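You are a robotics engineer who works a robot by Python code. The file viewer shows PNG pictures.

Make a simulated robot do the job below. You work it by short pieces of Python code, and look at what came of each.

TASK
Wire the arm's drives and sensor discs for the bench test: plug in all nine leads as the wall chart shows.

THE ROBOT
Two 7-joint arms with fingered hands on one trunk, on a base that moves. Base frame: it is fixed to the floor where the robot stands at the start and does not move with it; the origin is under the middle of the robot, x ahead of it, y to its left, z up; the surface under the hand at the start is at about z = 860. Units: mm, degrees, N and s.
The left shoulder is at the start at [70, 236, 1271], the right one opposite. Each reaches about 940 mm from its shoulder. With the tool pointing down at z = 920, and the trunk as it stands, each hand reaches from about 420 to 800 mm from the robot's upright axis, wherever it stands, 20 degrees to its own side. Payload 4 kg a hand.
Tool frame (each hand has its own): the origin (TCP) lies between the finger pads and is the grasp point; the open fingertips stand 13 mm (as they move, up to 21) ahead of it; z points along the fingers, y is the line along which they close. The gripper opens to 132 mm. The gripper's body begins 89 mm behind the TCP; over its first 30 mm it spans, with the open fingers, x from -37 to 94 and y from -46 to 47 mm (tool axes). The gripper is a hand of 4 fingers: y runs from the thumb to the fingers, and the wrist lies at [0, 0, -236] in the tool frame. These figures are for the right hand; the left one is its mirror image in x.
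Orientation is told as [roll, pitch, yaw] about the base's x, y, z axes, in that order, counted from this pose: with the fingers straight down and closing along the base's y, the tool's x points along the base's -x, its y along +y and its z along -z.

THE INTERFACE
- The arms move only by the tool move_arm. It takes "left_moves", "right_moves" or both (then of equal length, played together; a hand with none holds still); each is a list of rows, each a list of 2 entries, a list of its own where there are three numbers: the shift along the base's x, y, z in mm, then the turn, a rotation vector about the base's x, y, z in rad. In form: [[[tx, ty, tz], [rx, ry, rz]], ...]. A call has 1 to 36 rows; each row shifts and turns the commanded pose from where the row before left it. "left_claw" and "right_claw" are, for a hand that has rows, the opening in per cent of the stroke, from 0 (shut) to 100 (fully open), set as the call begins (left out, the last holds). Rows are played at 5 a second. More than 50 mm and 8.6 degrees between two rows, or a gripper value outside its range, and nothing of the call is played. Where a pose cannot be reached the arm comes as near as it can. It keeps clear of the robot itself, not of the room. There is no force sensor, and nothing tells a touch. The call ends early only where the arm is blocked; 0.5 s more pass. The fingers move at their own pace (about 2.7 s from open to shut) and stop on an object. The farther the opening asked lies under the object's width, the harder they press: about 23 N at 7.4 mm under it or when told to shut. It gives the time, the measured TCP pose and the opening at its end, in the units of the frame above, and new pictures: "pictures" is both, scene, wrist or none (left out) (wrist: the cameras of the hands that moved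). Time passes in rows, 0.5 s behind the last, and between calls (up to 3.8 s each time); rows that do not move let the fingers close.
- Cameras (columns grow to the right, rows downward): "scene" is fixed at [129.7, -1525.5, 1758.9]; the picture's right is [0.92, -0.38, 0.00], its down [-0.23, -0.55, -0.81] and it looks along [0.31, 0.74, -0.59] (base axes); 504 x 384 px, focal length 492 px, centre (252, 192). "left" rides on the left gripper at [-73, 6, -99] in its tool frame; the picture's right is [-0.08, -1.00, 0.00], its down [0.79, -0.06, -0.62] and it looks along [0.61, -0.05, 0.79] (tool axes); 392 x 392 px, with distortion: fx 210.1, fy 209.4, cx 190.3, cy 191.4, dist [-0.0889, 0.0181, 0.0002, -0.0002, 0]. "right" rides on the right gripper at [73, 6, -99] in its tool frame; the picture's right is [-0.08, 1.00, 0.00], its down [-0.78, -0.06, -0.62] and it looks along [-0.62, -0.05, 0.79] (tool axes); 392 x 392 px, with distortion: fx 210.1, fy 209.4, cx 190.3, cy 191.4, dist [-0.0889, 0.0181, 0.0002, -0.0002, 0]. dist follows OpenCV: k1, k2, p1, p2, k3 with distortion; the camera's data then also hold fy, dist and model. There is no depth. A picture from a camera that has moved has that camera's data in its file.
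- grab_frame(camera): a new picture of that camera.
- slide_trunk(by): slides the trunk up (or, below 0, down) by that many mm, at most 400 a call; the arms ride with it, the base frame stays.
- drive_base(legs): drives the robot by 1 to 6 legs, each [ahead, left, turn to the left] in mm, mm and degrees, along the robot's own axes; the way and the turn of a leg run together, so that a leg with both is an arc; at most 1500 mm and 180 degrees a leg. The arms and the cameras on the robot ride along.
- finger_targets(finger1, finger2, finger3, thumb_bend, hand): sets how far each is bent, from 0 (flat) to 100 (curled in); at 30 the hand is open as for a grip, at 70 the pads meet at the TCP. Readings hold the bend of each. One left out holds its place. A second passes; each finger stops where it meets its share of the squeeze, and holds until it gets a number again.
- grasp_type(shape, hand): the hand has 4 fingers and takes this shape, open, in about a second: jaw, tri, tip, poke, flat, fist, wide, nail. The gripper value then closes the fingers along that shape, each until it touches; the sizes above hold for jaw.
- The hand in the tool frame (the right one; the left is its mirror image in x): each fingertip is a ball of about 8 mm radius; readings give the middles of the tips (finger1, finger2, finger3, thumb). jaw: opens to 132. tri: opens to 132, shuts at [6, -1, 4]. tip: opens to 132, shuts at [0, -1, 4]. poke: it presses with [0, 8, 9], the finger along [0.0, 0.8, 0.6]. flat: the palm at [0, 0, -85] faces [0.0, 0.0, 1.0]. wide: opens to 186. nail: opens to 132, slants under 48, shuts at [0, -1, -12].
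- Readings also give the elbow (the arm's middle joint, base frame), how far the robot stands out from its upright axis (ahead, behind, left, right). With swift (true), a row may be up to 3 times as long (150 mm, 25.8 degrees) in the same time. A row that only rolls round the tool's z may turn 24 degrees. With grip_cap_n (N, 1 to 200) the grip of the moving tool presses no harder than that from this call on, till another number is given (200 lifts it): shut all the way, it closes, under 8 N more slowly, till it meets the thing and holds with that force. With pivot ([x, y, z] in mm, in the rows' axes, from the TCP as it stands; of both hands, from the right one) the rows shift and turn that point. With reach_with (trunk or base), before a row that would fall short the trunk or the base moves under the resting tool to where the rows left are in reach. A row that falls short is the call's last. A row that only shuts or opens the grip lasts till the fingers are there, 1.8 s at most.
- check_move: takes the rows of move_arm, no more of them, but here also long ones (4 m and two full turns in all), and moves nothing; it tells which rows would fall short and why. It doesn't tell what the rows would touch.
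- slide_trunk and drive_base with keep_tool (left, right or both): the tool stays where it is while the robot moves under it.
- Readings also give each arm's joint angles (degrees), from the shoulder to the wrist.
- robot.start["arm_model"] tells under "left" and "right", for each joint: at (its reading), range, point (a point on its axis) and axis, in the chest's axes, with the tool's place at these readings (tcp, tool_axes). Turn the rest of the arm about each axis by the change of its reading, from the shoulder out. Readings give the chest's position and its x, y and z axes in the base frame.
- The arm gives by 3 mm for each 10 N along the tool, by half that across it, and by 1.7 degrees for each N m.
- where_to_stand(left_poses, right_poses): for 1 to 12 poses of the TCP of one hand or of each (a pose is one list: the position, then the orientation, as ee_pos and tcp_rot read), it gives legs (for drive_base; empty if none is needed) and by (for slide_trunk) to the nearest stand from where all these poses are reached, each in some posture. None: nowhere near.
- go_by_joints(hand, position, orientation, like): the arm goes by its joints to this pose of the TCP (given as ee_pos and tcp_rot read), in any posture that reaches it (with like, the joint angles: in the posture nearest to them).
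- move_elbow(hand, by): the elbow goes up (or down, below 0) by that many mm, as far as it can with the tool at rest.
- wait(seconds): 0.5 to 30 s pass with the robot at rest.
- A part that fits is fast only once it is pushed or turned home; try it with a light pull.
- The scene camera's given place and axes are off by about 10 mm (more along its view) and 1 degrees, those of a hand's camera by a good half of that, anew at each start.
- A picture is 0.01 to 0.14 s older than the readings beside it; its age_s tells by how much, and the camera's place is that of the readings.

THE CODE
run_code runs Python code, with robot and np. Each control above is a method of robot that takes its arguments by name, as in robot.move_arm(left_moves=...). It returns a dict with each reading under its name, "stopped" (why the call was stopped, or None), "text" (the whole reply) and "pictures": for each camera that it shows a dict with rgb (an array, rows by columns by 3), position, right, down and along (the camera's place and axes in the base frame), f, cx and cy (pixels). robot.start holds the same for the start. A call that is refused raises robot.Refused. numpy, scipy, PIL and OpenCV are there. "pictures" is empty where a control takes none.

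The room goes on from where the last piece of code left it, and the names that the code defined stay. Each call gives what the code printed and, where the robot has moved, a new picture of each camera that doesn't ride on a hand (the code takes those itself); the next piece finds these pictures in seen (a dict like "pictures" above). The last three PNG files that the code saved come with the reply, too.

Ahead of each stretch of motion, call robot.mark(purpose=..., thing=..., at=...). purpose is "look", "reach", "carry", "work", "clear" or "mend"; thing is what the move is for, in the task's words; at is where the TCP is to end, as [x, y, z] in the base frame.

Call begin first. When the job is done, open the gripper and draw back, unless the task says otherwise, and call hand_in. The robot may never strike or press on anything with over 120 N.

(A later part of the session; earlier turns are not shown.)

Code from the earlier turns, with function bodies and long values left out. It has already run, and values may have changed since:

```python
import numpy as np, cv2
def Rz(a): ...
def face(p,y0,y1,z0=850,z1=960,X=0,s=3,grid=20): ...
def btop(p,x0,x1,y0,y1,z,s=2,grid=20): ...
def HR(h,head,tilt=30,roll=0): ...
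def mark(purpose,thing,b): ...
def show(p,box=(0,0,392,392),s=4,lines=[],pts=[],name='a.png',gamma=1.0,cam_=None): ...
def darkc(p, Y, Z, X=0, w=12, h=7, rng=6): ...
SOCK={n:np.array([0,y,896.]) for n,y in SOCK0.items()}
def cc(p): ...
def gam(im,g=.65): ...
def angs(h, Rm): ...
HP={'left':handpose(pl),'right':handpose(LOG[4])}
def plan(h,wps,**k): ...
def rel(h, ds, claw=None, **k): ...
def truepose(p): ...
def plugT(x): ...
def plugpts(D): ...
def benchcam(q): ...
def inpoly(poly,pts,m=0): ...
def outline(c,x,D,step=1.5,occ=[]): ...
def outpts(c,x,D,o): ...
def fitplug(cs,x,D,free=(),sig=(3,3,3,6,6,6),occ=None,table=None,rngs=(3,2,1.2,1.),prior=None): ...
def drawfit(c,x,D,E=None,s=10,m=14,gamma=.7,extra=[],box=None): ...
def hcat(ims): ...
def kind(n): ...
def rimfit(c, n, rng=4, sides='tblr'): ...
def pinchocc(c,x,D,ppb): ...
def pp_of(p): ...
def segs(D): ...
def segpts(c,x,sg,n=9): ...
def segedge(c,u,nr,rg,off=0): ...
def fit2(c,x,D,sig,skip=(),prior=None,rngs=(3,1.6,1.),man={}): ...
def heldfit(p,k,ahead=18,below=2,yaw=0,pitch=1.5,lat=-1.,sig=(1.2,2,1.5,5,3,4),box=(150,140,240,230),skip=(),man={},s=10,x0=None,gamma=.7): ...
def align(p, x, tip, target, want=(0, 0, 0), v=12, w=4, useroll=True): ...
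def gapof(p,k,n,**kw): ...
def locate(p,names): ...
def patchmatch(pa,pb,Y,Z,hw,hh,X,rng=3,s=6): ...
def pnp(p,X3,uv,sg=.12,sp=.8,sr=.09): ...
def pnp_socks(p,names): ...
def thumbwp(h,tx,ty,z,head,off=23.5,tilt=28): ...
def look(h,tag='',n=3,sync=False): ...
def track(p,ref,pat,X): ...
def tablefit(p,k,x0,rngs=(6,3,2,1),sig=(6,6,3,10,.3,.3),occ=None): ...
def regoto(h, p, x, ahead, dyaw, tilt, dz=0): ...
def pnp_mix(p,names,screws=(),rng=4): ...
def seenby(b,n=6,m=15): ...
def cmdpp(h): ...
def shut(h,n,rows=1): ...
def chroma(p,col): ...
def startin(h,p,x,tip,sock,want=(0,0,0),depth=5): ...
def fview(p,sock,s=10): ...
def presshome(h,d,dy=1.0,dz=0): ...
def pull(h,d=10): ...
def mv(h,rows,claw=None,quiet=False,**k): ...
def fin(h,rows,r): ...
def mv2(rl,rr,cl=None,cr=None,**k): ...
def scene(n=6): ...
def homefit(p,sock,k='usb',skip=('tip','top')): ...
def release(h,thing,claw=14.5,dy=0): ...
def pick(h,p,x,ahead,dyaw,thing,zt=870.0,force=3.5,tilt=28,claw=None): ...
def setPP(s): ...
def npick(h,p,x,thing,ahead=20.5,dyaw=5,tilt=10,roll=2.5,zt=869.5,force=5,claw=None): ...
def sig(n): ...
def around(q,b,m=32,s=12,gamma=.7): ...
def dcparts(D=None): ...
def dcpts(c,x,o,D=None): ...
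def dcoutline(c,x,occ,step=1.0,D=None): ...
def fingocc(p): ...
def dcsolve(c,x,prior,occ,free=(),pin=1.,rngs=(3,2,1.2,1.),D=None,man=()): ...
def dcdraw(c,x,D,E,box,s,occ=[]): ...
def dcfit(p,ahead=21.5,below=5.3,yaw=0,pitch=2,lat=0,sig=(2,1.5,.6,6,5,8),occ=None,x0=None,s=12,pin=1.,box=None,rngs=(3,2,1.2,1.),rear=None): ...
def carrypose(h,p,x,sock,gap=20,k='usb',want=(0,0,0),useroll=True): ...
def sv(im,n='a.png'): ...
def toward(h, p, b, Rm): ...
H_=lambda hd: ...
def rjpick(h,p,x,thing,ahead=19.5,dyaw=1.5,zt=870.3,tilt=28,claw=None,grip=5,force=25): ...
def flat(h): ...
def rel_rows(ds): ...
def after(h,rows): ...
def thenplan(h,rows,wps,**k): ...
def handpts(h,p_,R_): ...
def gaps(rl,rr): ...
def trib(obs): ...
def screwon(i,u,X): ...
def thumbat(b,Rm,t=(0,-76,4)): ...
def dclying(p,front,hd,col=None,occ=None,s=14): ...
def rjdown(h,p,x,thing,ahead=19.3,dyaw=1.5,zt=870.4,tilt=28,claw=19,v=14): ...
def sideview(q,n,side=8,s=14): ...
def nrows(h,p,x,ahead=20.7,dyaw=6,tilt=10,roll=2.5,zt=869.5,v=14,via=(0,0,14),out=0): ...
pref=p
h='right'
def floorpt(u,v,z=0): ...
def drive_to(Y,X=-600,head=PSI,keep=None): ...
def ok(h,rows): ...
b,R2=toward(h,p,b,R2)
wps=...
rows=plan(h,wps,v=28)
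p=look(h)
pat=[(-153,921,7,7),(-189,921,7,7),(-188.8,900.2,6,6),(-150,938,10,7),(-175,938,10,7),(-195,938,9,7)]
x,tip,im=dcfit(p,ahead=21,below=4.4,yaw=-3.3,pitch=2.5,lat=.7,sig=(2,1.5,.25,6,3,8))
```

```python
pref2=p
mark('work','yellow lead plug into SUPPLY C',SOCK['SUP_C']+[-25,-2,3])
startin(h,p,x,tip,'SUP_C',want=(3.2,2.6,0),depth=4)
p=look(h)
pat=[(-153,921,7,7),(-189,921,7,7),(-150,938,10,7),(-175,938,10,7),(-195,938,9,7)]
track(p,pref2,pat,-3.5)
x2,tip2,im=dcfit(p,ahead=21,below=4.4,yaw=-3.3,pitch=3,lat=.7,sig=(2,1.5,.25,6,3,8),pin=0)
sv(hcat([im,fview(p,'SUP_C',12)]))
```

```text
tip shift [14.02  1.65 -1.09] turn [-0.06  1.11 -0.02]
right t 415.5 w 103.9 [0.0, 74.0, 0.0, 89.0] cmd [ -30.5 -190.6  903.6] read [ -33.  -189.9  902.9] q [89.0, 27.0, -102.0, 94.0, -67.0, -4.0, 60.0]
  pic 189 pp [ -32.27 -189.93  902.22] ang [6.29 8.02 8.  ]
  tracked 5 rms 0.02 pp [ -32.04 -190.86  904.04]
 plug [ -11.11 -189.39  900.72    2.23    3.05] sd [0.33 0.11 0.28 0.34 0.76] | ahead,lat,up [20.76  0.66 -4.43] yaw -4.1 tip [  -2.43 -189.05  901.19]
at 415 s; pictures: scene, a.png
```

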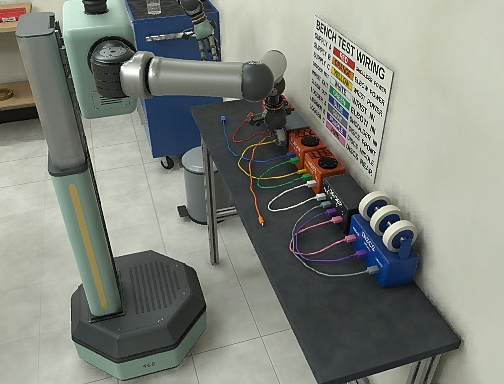

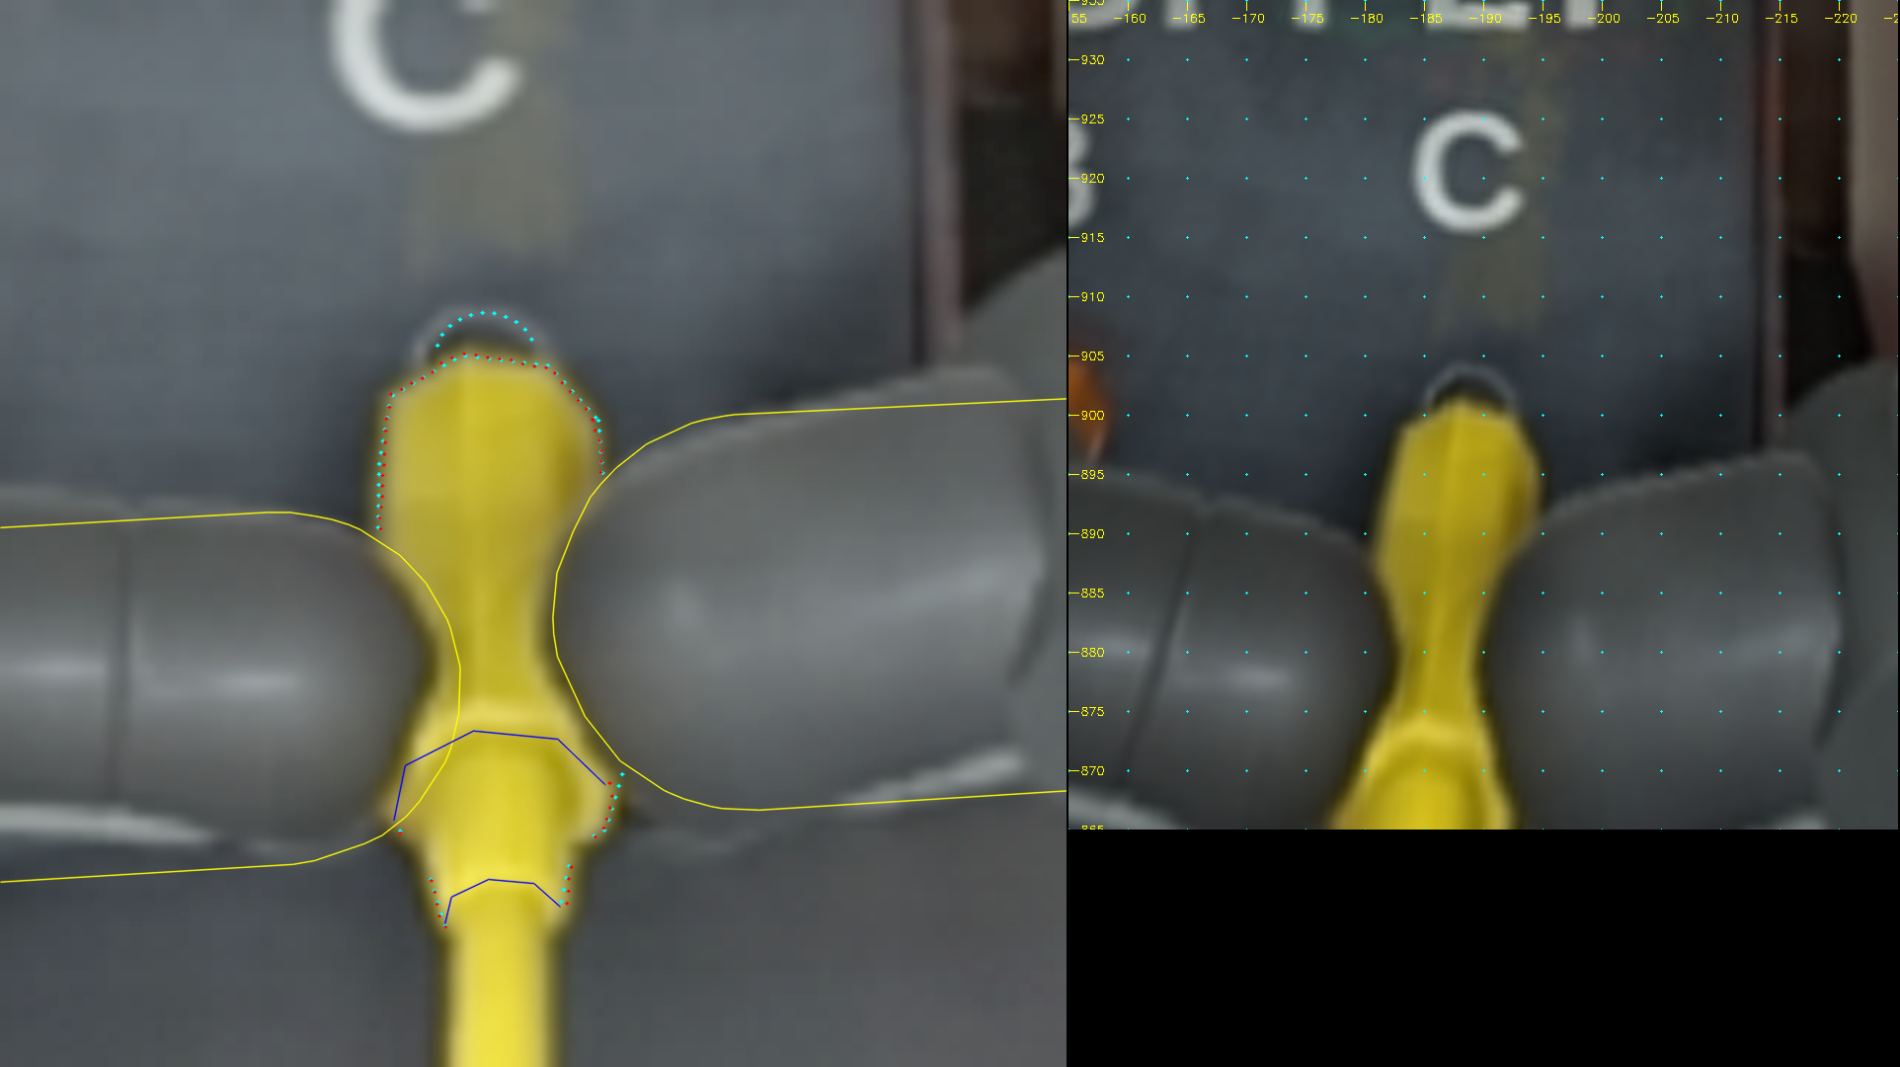

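```python
rel(h,[(2.2,-.25,.15,0,0,.4)]*3+[(1.5,0,.5),(1.5,0,-1),(1.2,0,.5),(1,0,0),(0,0,0)])
p=look(h); track(p,pref2,pat,-3.5)
x2,tip2,im=dcfit(p,x0=[-4.,-188.8,900.2,2,3,0],sig=(2,1.5,.25,6,3,8),pin=0)
sv(hcat([im,fview(p,'SUP_C',12)]))
```

```text
right t 417.1 w 103.9 [0.0, 74.0, 0.0, 89.0] cmd [ -18.6 -191.4  904.1] read [ -25.7 -190.1  904.9] q [89.0, 26.0, -102.0, 91.0, -67.0, -3.0, 57.0]
  pic 190 pp [ -25.41 -190.29  903.88] ang [7.56 7.79 7.94]
  tracked 4 rms 0.02 pp [ -24.73 -191.45  904.73]
 plug [  -3.82 -189.01  900.29    3.7     3.25] sd [0.33 0.12 0.29 0.34 0.82] | ahead,lat,up [20.75  1.08 -5.62] yaw -3.9 tip [   4.85 -188.45  900.78]
at 417 s; pictures: scene, a.png
```

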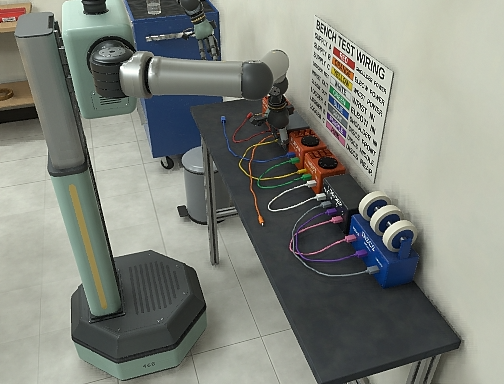

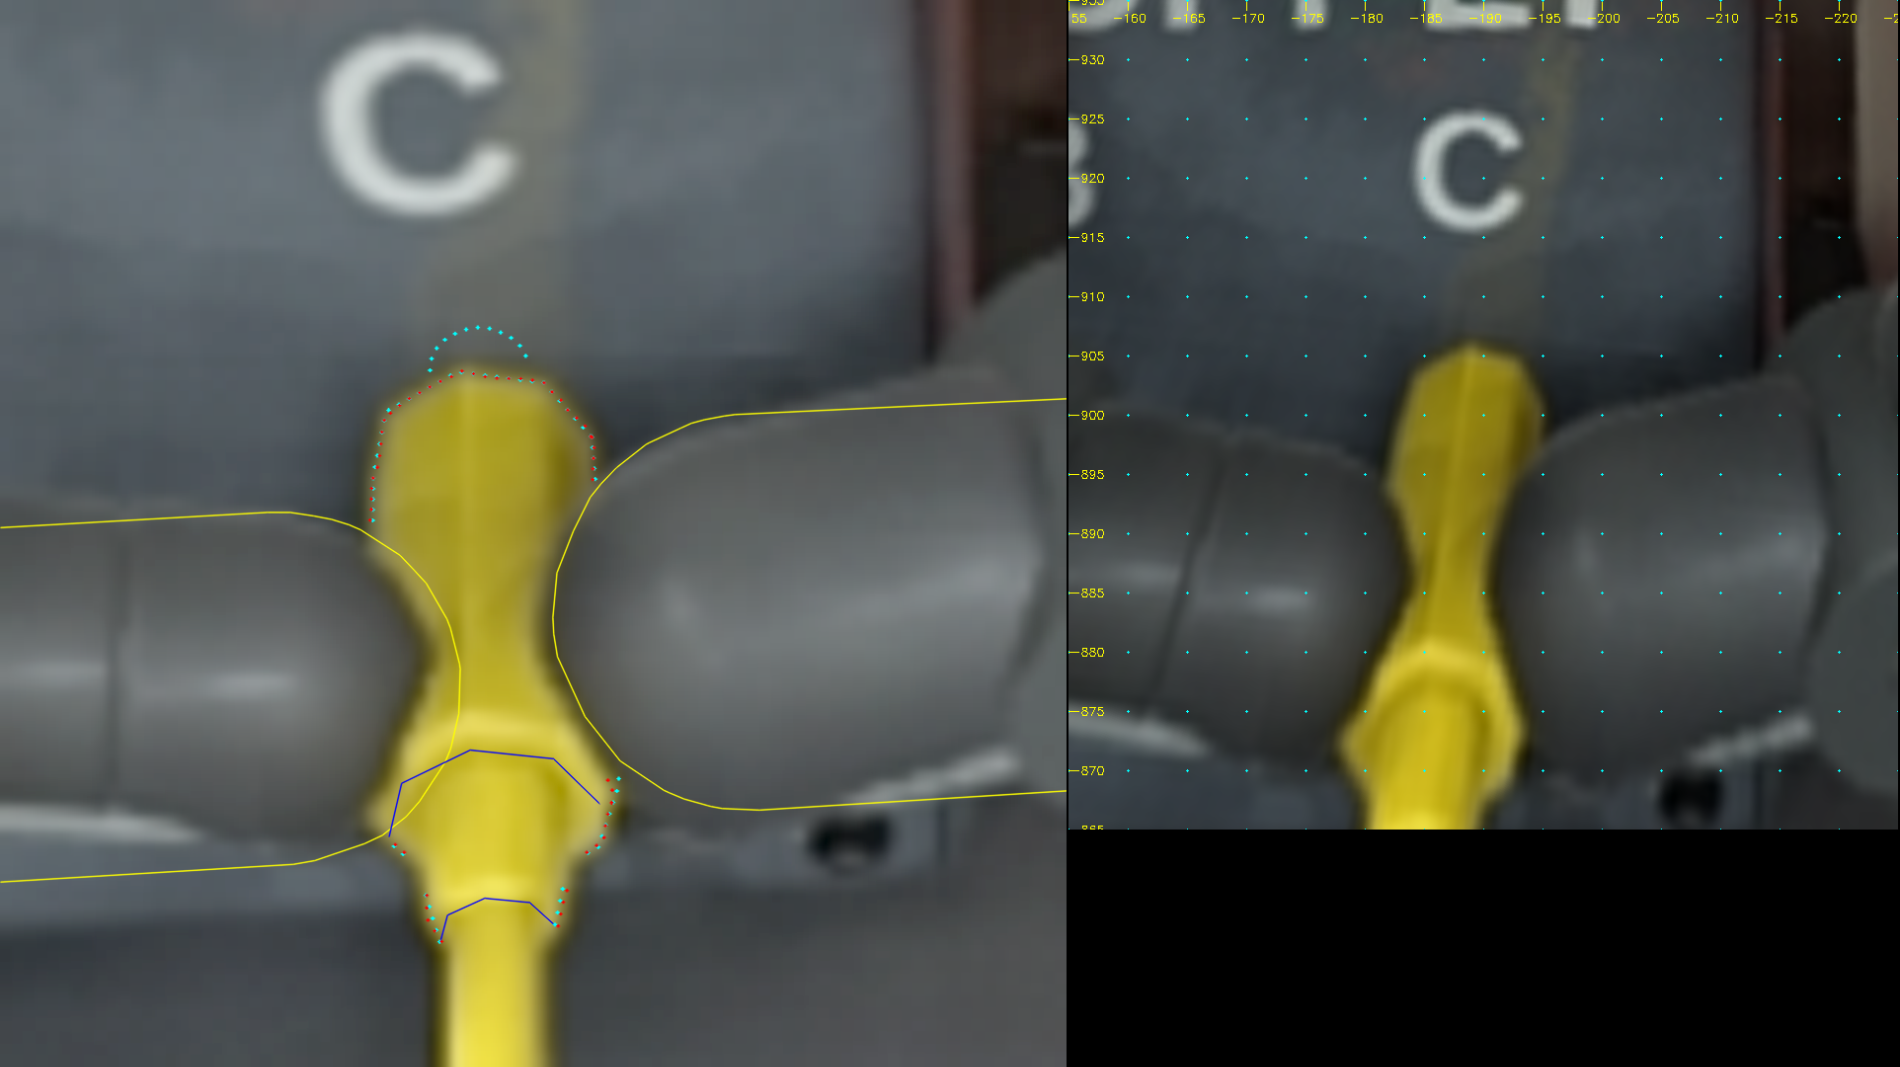

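```python
mark('work','light pull on the yellow plug in SUPPLY C',cmdpp(h)+[-11,0,0])
pull(h,11.3)
p=look(h); track(p,pref2,pat,-3.5)
x2,tip2,im=dcfit(p,x0=[-4.,-188.8,900.2,2,3,0],sig=(2,1.5,.25,6,3,8),pin=0)
sv(hcat([im,fview(p,'SUP_C',12)]))
setPP('tip'); pl=look('left'); setPP('nail')
sv(gam(btop(cc(pl),-240,40,-160,220,866.5,s=4,grid=20),.75),'b.png')
q=scene(8); sv(gam(btop(q,-280,40,-700,240,866,s=2),.75),'c.png')
```

```text
right t 418.0 w 104.0 [0.0, 74.0, 0.0, 89.0] cmd [ -29.9 -190.4  904.1] read [ -27.2 -189.7  903.9] q [89.0, 27.0, -102.0, 93.0, -67.0, -4.0, 58.0]
  pic 191 pp [ -26.98 -189.9   903.62] ang [7.23 8.24 7.98]
  tracked 4 rms 0.02 pp [ -26.04 -191.04  904.98]
 plug [  -3.72 -189.07  900.21    2.74    2.97] sd [0.35 0.12 0.31 0.34 0.82] | ahead,lat,up [22.1   0.9  -5.93] yaw -4.5 tip [   4.95 -188.65  900.66]
  pic 192 pp [ -99.83  348.43 1008.32] ang [-25.1   23.63  -0.08]
at 418 s; pictures: scene, a.png, b.png, c.png
```

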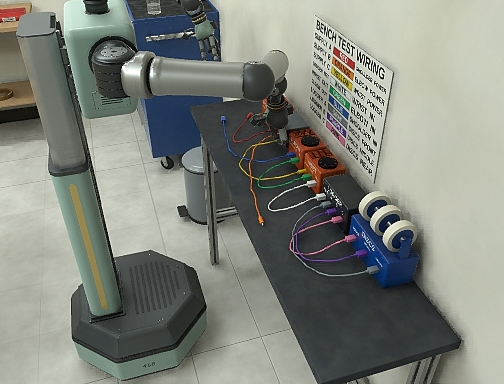

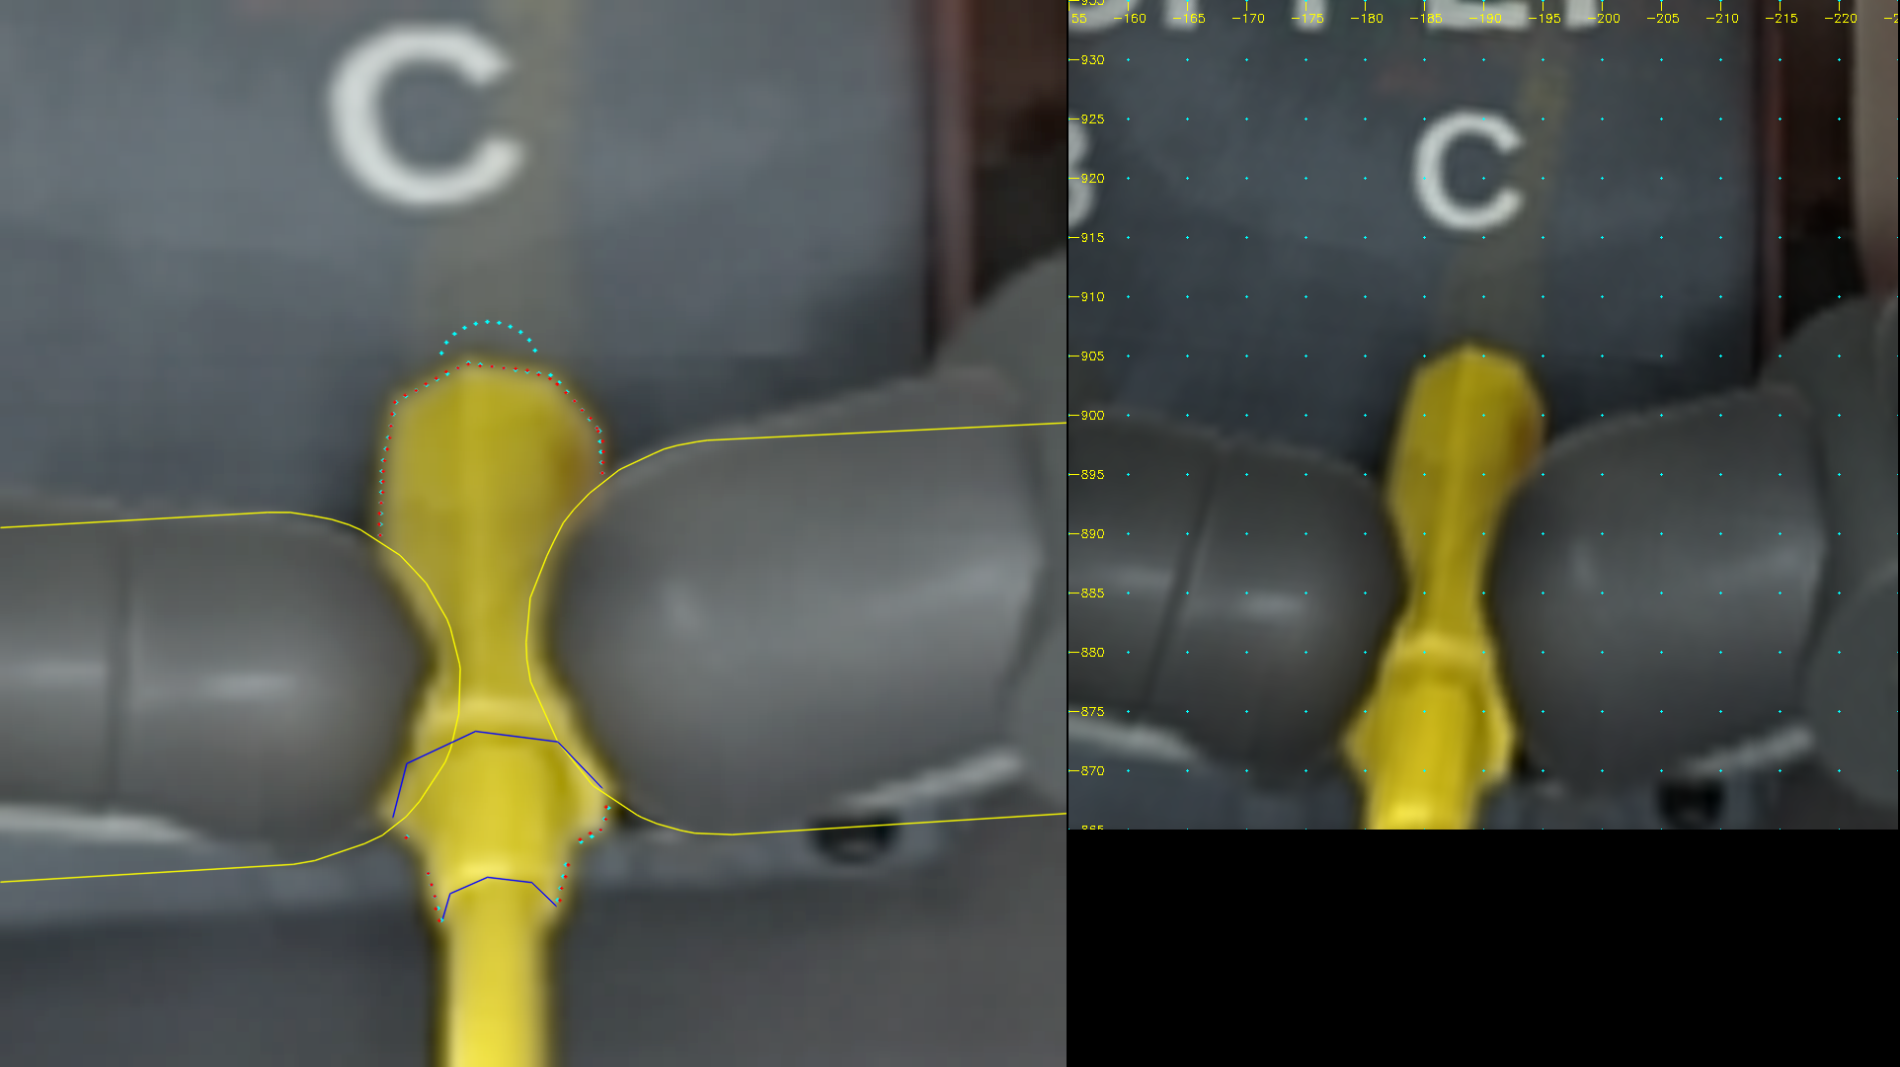

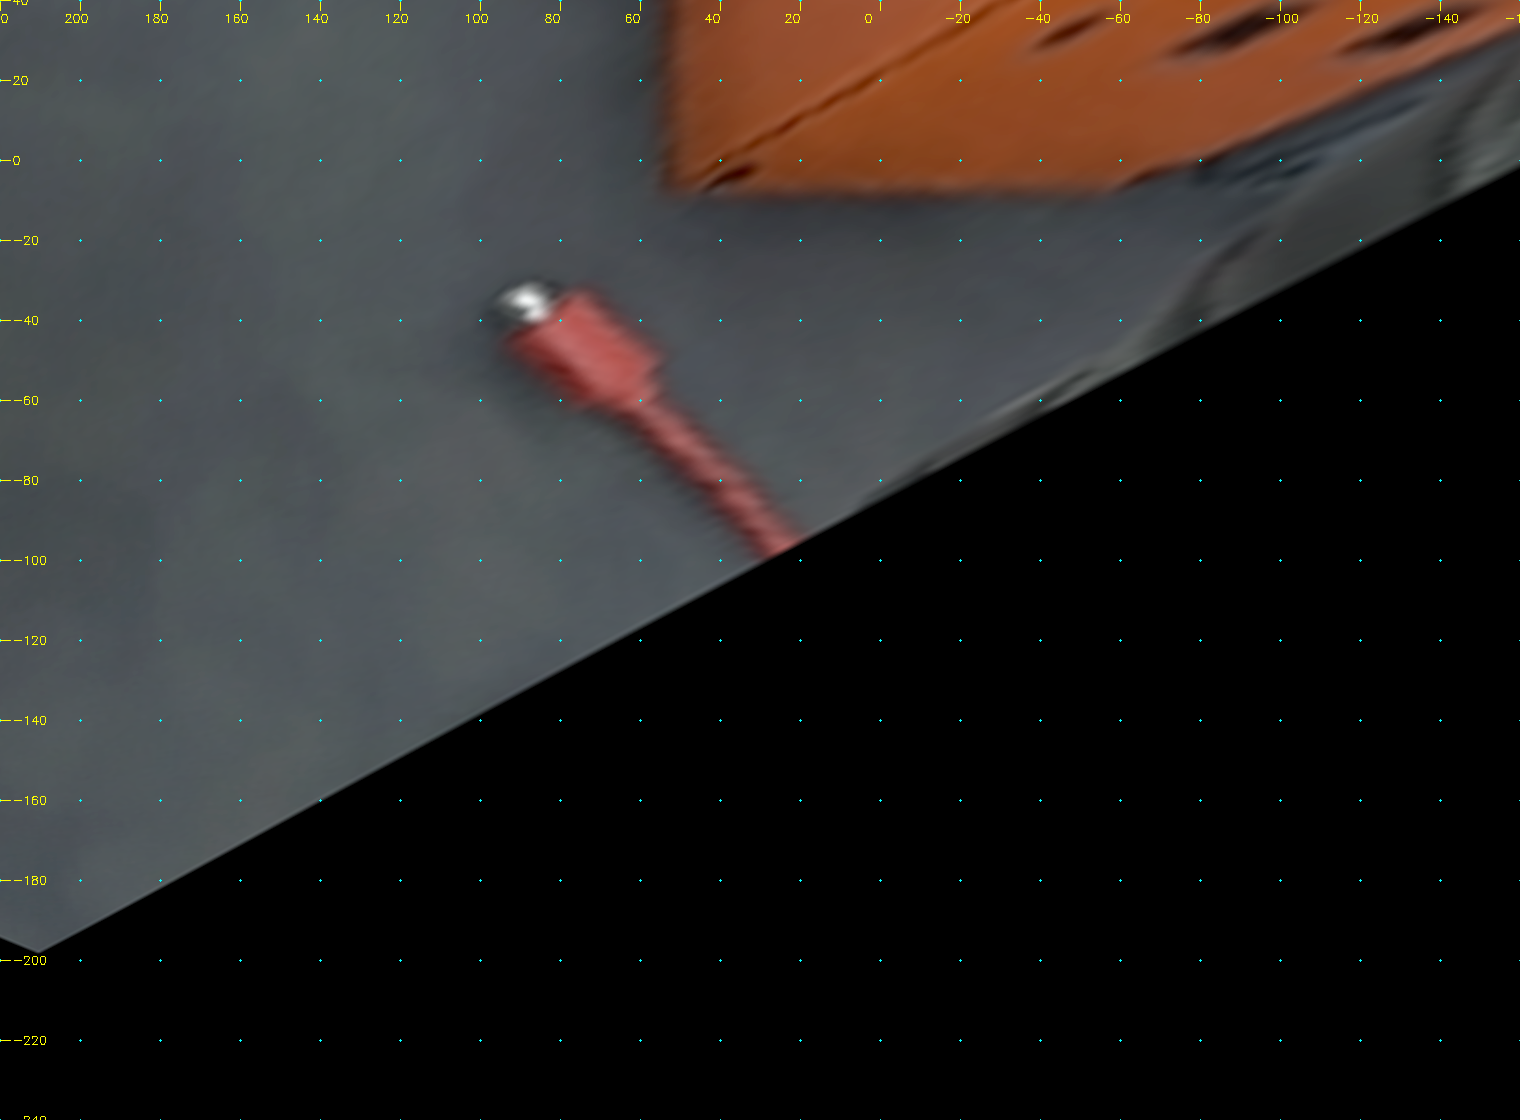

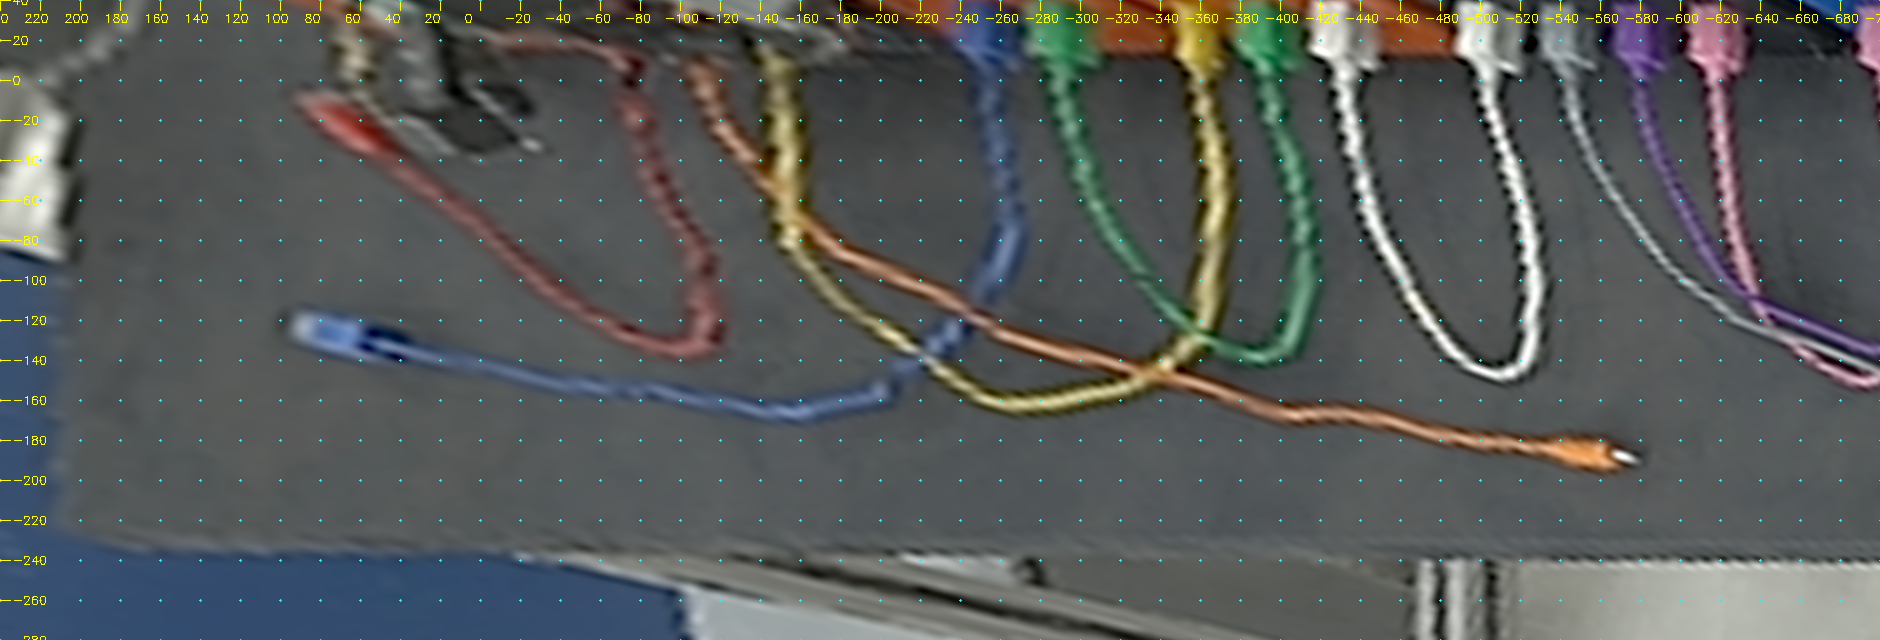

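```python
h='right'; setPP('nail')
rows=rel_rows([(2,0,0),(0,0,0),(0,0,2),(-2,0,9)])
g=np.array([-64,58,897.])
rows=thenplan(h,rows,[(np.array([-52,-165,940.]),HR(h,11,10,6)),(np.array([-72,10,935.]),HR(h,26,10,3)),(g,HR(h,32,10,2.5))],v=42)
ok(h,rows); gaps([],rows)
ok(h,thenplan(h,rows,[(np.array([-53,68,870.]),HR(h,32,10,2.5)),(np.array([-69,83,870.]),HR(h,50,10,2.5))],v=42))
mark('clear','yellow lead plug in SUPPLY C',[-31,-190,915])
mv(h,rows[:4],19)
mark('reach','red lead free plug',g)
mv(h,rows[4:])
p=look(h)
x,im=dclying(p,(-39,83),48)
sv(hcat([im,show(p,(0,0,392,392),3,name=None,gamma=.7)]))
```

```text
12 every row is in reach
right fingertips at the last pose, as now bent (base frame): [[667.0, 146.0, 898.0], [731.0, 73.0, 897.0], [707.0, 167.0, 906.0], [741.0, 54.0, 897.0]]
gaps [343, 344, 344, 343, 340, 322, 284, 243, 204, 167, 141, 137, 137]
17 every row is in reach
right fingertips at the last pose, as now bent (base frame): [[642.0, 146.0, 871.0], [726.0, 97.0, 870.0], [674.0, 179.0, 879.0], [741.0, 81.0, 870.0]]
right t 419.3 w 21.7 [1.0, 68.0, 0.0, 50.0] cmd [ -29.9 -190.4  915.1] read [ -30.2 -189.7  915.3] q [90.0, 27.0, -101.0, 94.0, -68.0, -4.0, 59.0]
right t 421.4 w 23.7 [1.0, 68.0, 1.0, 51.0] cmd [-64.  58. 897.] read [-65.4  59.3 895.7] q [90.0, -12.0, -106.0, 66.0, -67.0, 0.0, 48.0]
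  pic 193 pp [-65.13  57.76 894.66] ang [32.3   9.86  2.33]
 lying [-40.92  83.72 866.45  48.41  -0.06   0.37] [0.17 0.17 0.05 0.39 0.3  2.24]
at 421 s; pictures: scene, a.png
```

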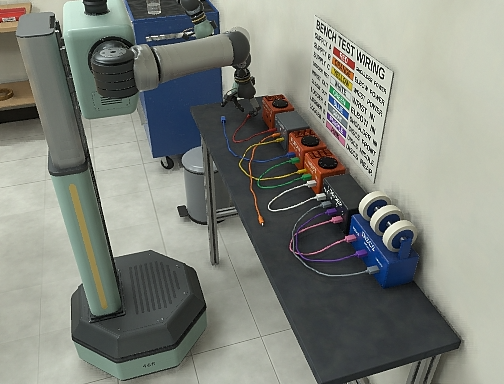

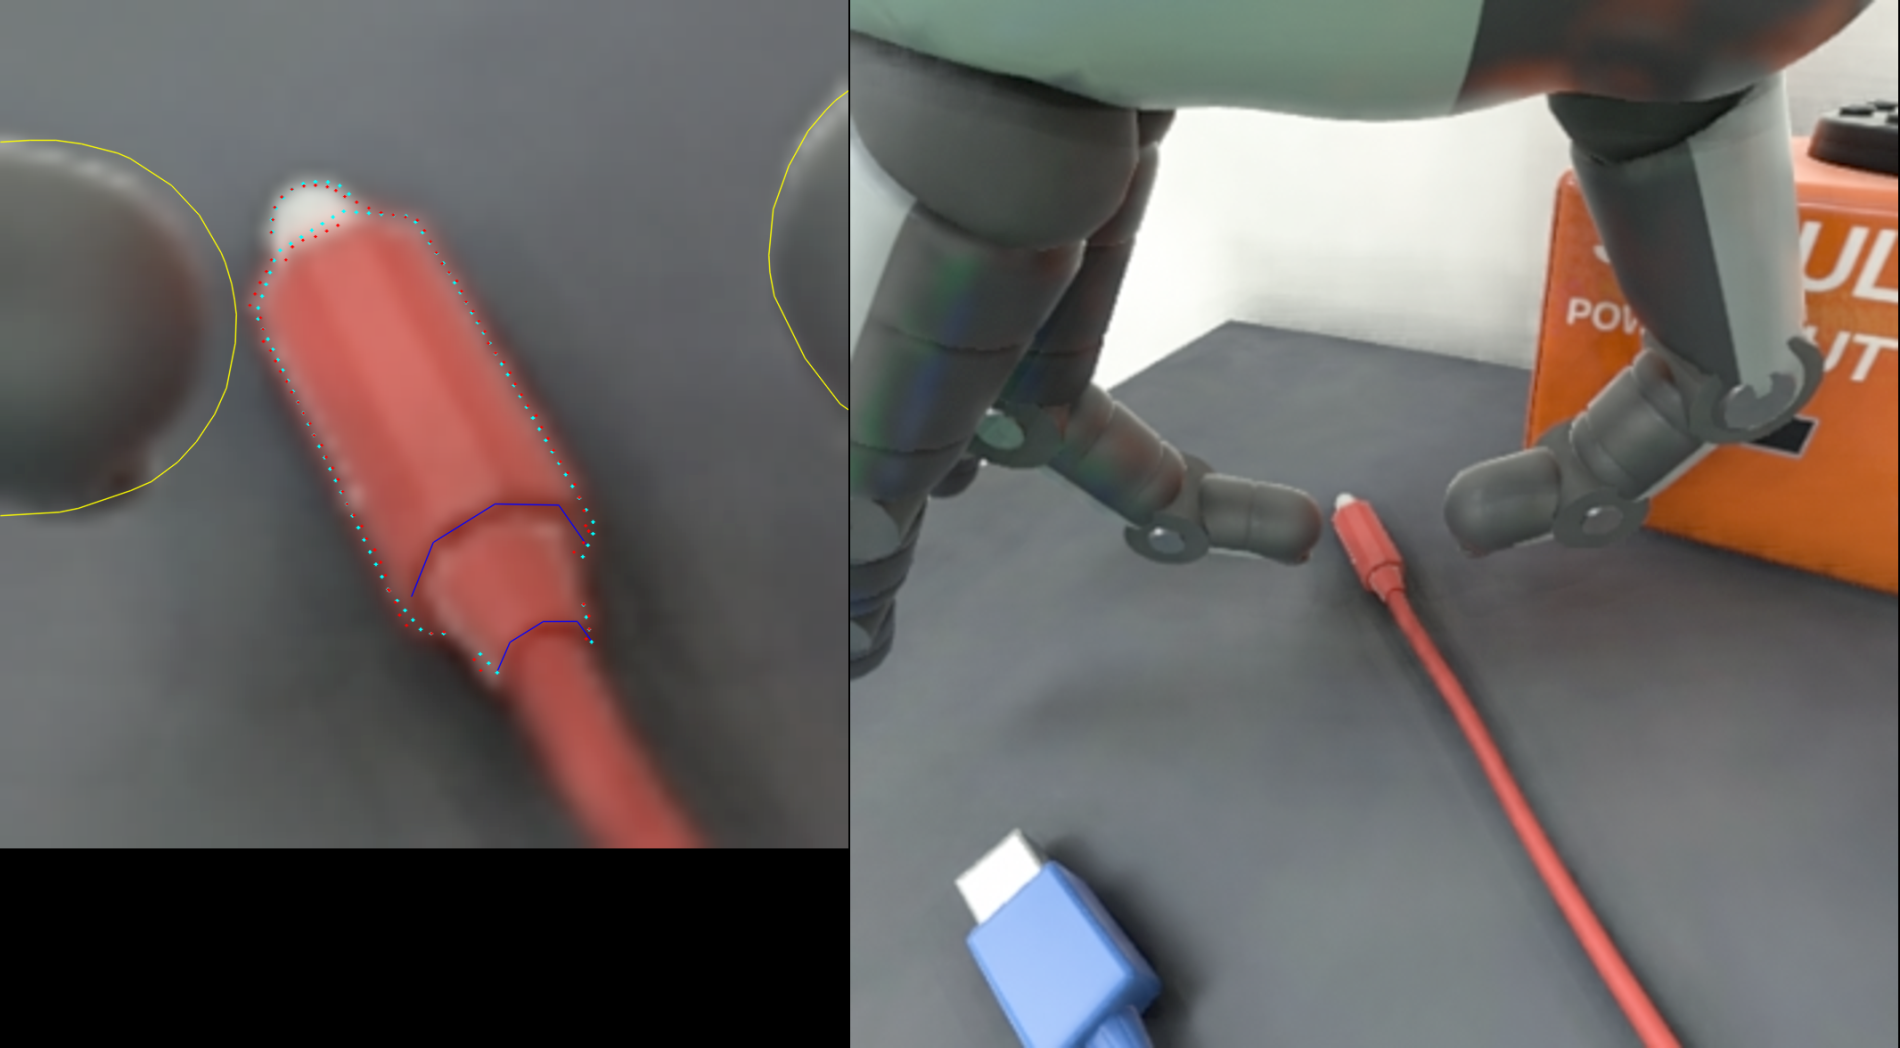

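```python
xr=x.copy()
rows,g=nrows(h,p,xr,ahead=20.5,dyaw=32-xr[3],zt=870.2,via=(-2,0,12))
rows+=rel_rows([(-3,2.6,0)]*4)
ok(h,rows)
mark('reach','red lead free plug',g+[-12,10.4,0])
mv(h,rows)
p=look(h)
sv(hcat([gam(btop(cc(p),-110,-10,30,130,866.5,s=9,grid=10),.75),show(p,(0,0,392,392),3,name=None,gamma=.7)]))
```

```text
8 every row is in reach
right fingertips at the last pose, as now bent (base frame): [[669.0, 166.0, 873.0], [727.0, 103.0, 873.0], [709.0, 187.0, 881.0], [746.0, 65.0, 872.0]]
right t 423.2 w 23.5 [1.0, 68.0, 1.0, 51.0] cmd [-65.1  78.5 872.5] read [-65.   79.8 873. ] q [87.0, -17.0, -107.0, 59.0, -65.0, 0.0, 46.0]
  pic 194 pp [-64.92  79.59 872.23] ang [31.7  10.18  2.73]
at 424 s; pictures: scene, a.png
```

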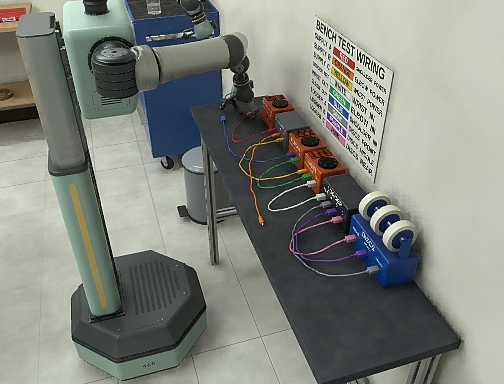

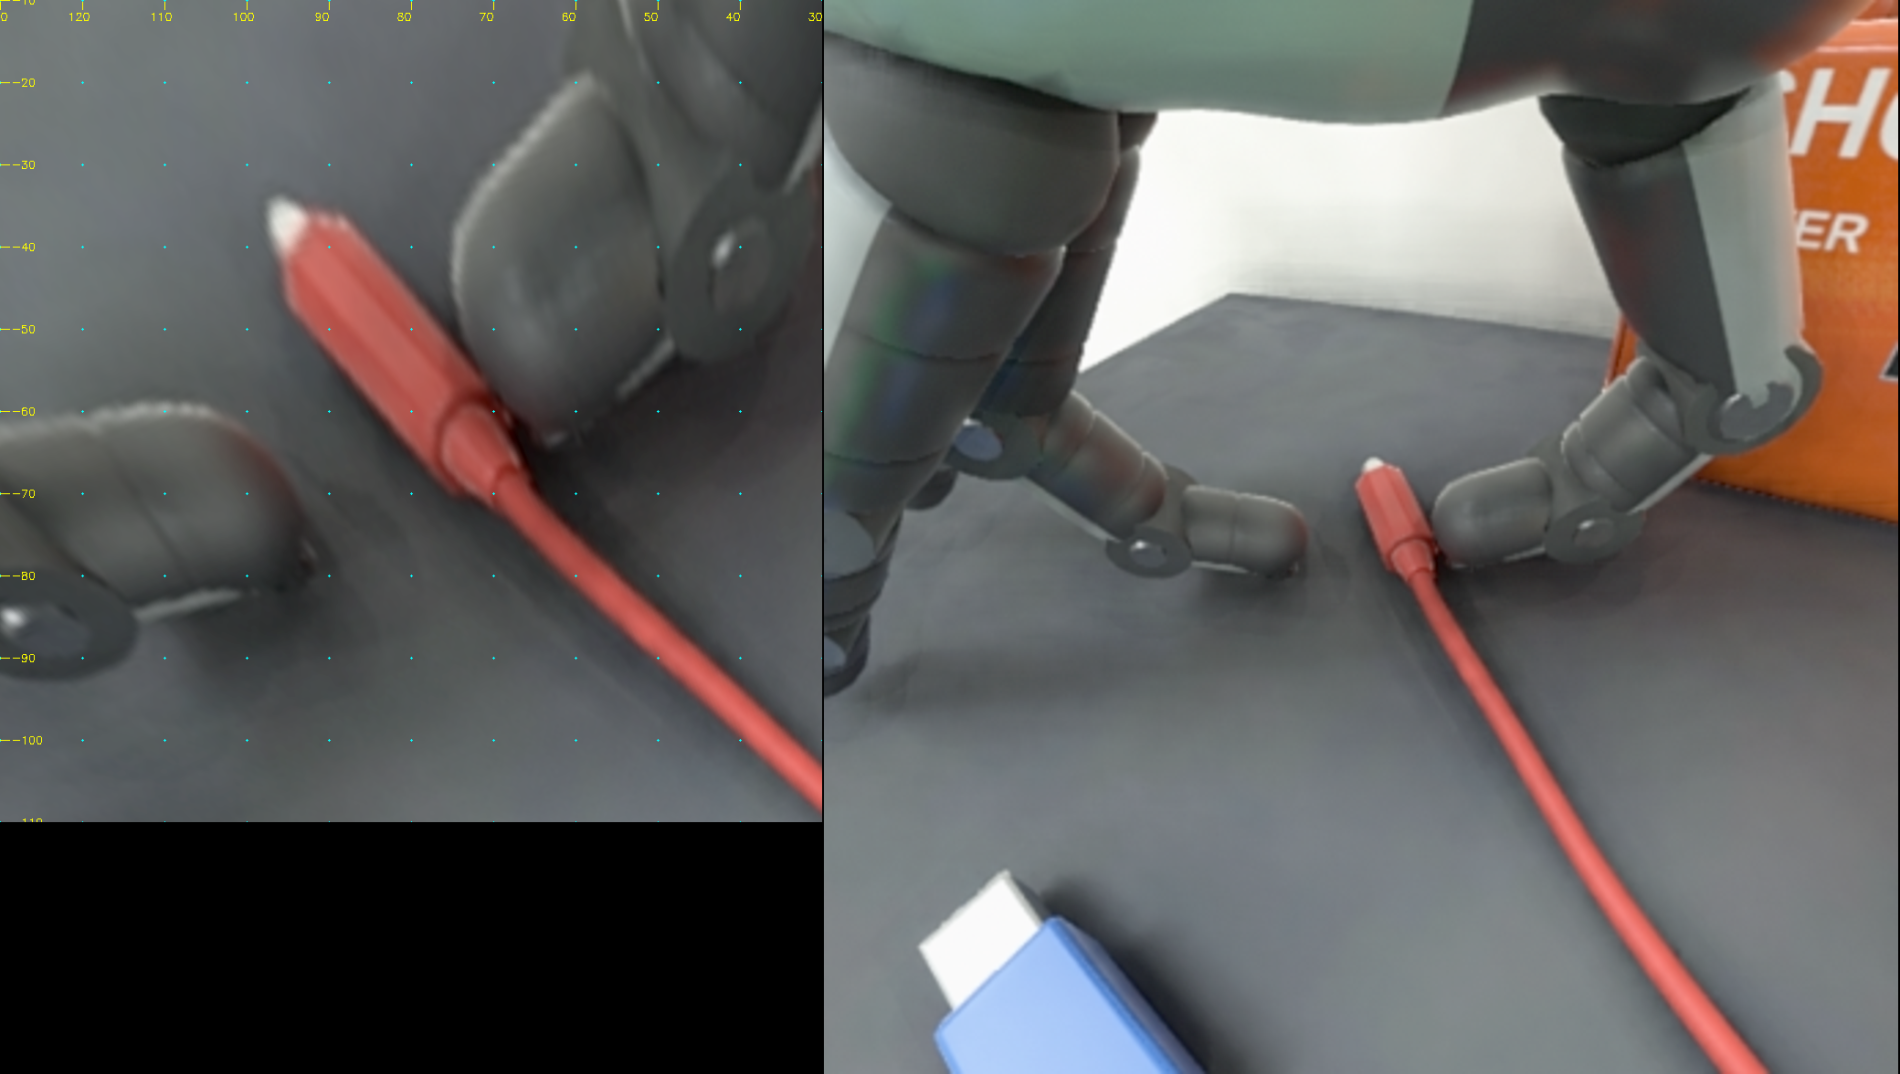

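```python
x,im=dclying(p,(-45.5,88),44)
t,Rm=plugT(x); print((Rm.T@(t-pp_of(p))).round(2), t-Rm[:,0]*20.5)
sv(hcat([im,face(cc(p),-40,80,850,960,X=-4.2,s=7,grid=10)]))
```

```text
lying [-44.6   89.28 866.46  40.55   0.05   9.19] [0.19 0.15 0.05 0.34 0.29 2.57]
[21.74 -6.69 -4.79] [-60.18072532  75.95718271 866.43722711]
at 424 s; pictures: a.png
```

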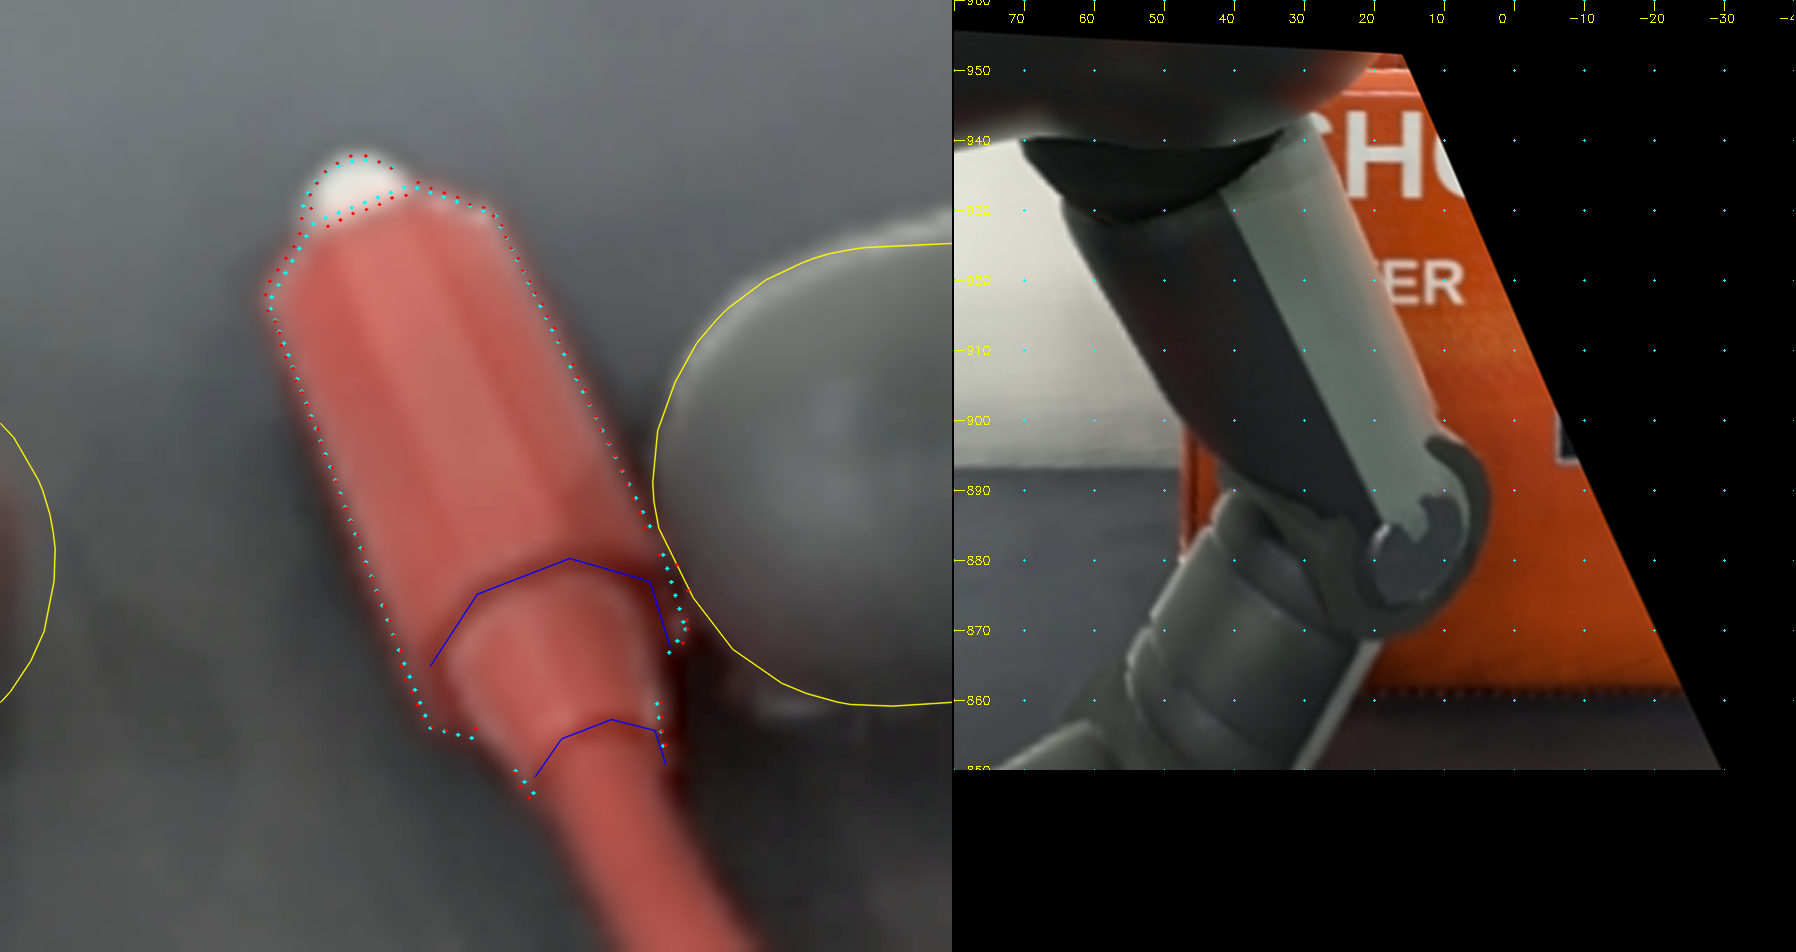

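```python
xr=x.copy(); hd=41.5
tp,Rt=truepose(p); pb=pp_of(p); want=xr[:3]+Rz(xr[3])@[-19.8,0,0]+Rz(hd)@[0,.6,0]; want[2]=869.6
R2=HR(h,hd,10,2.5)@Rt.T@HP[h][1]; g=cmdpp(h)+want-pb
rows=plan(h,[(g,R2)],v=5,w=5); ok(h,rows)
mark('reach','red lead free plug',g)
mv(h,rows)
p=look(h); x,im=dclying(p,xr[:2],xr[3]); t,Rm=plugT(x); print((Rm.T@(t-pp_of(p))).round(2))
sv(hcat([im,show(p,(0,0,392,392),3,name=None,gamma=.7)]))
```

```text
4 every row is in reach
right fingertips at the last pose, as now bent (base frame): [[661.0, 150.0, 870.0], [728.0, 98.0, 870.0], [696.0, 178.0, 878.0], [754.0, 64.0, 869.0]]
right t 424.9 w 23.6 [1.0, 68.0, 1.0, 51.0] cmd [-60.2  75.8 869.9] read [-60.3  76.5 869. ] q [88.0, -16.0, -109.0, 59.0, -63.0, 4.0, 37.0]
  pic 195 pp [-60.46  75.45 869.07] ang [41.42 10.09  2.36]
 lying [-45.84  87.76 866.45  40.71  -0.14  10.72] [0.15 0.13 0.05 0.29 0.31 1.94]
[19.11 -0.68 -2.49]
at 425 s; pictures: scene, a.png
```

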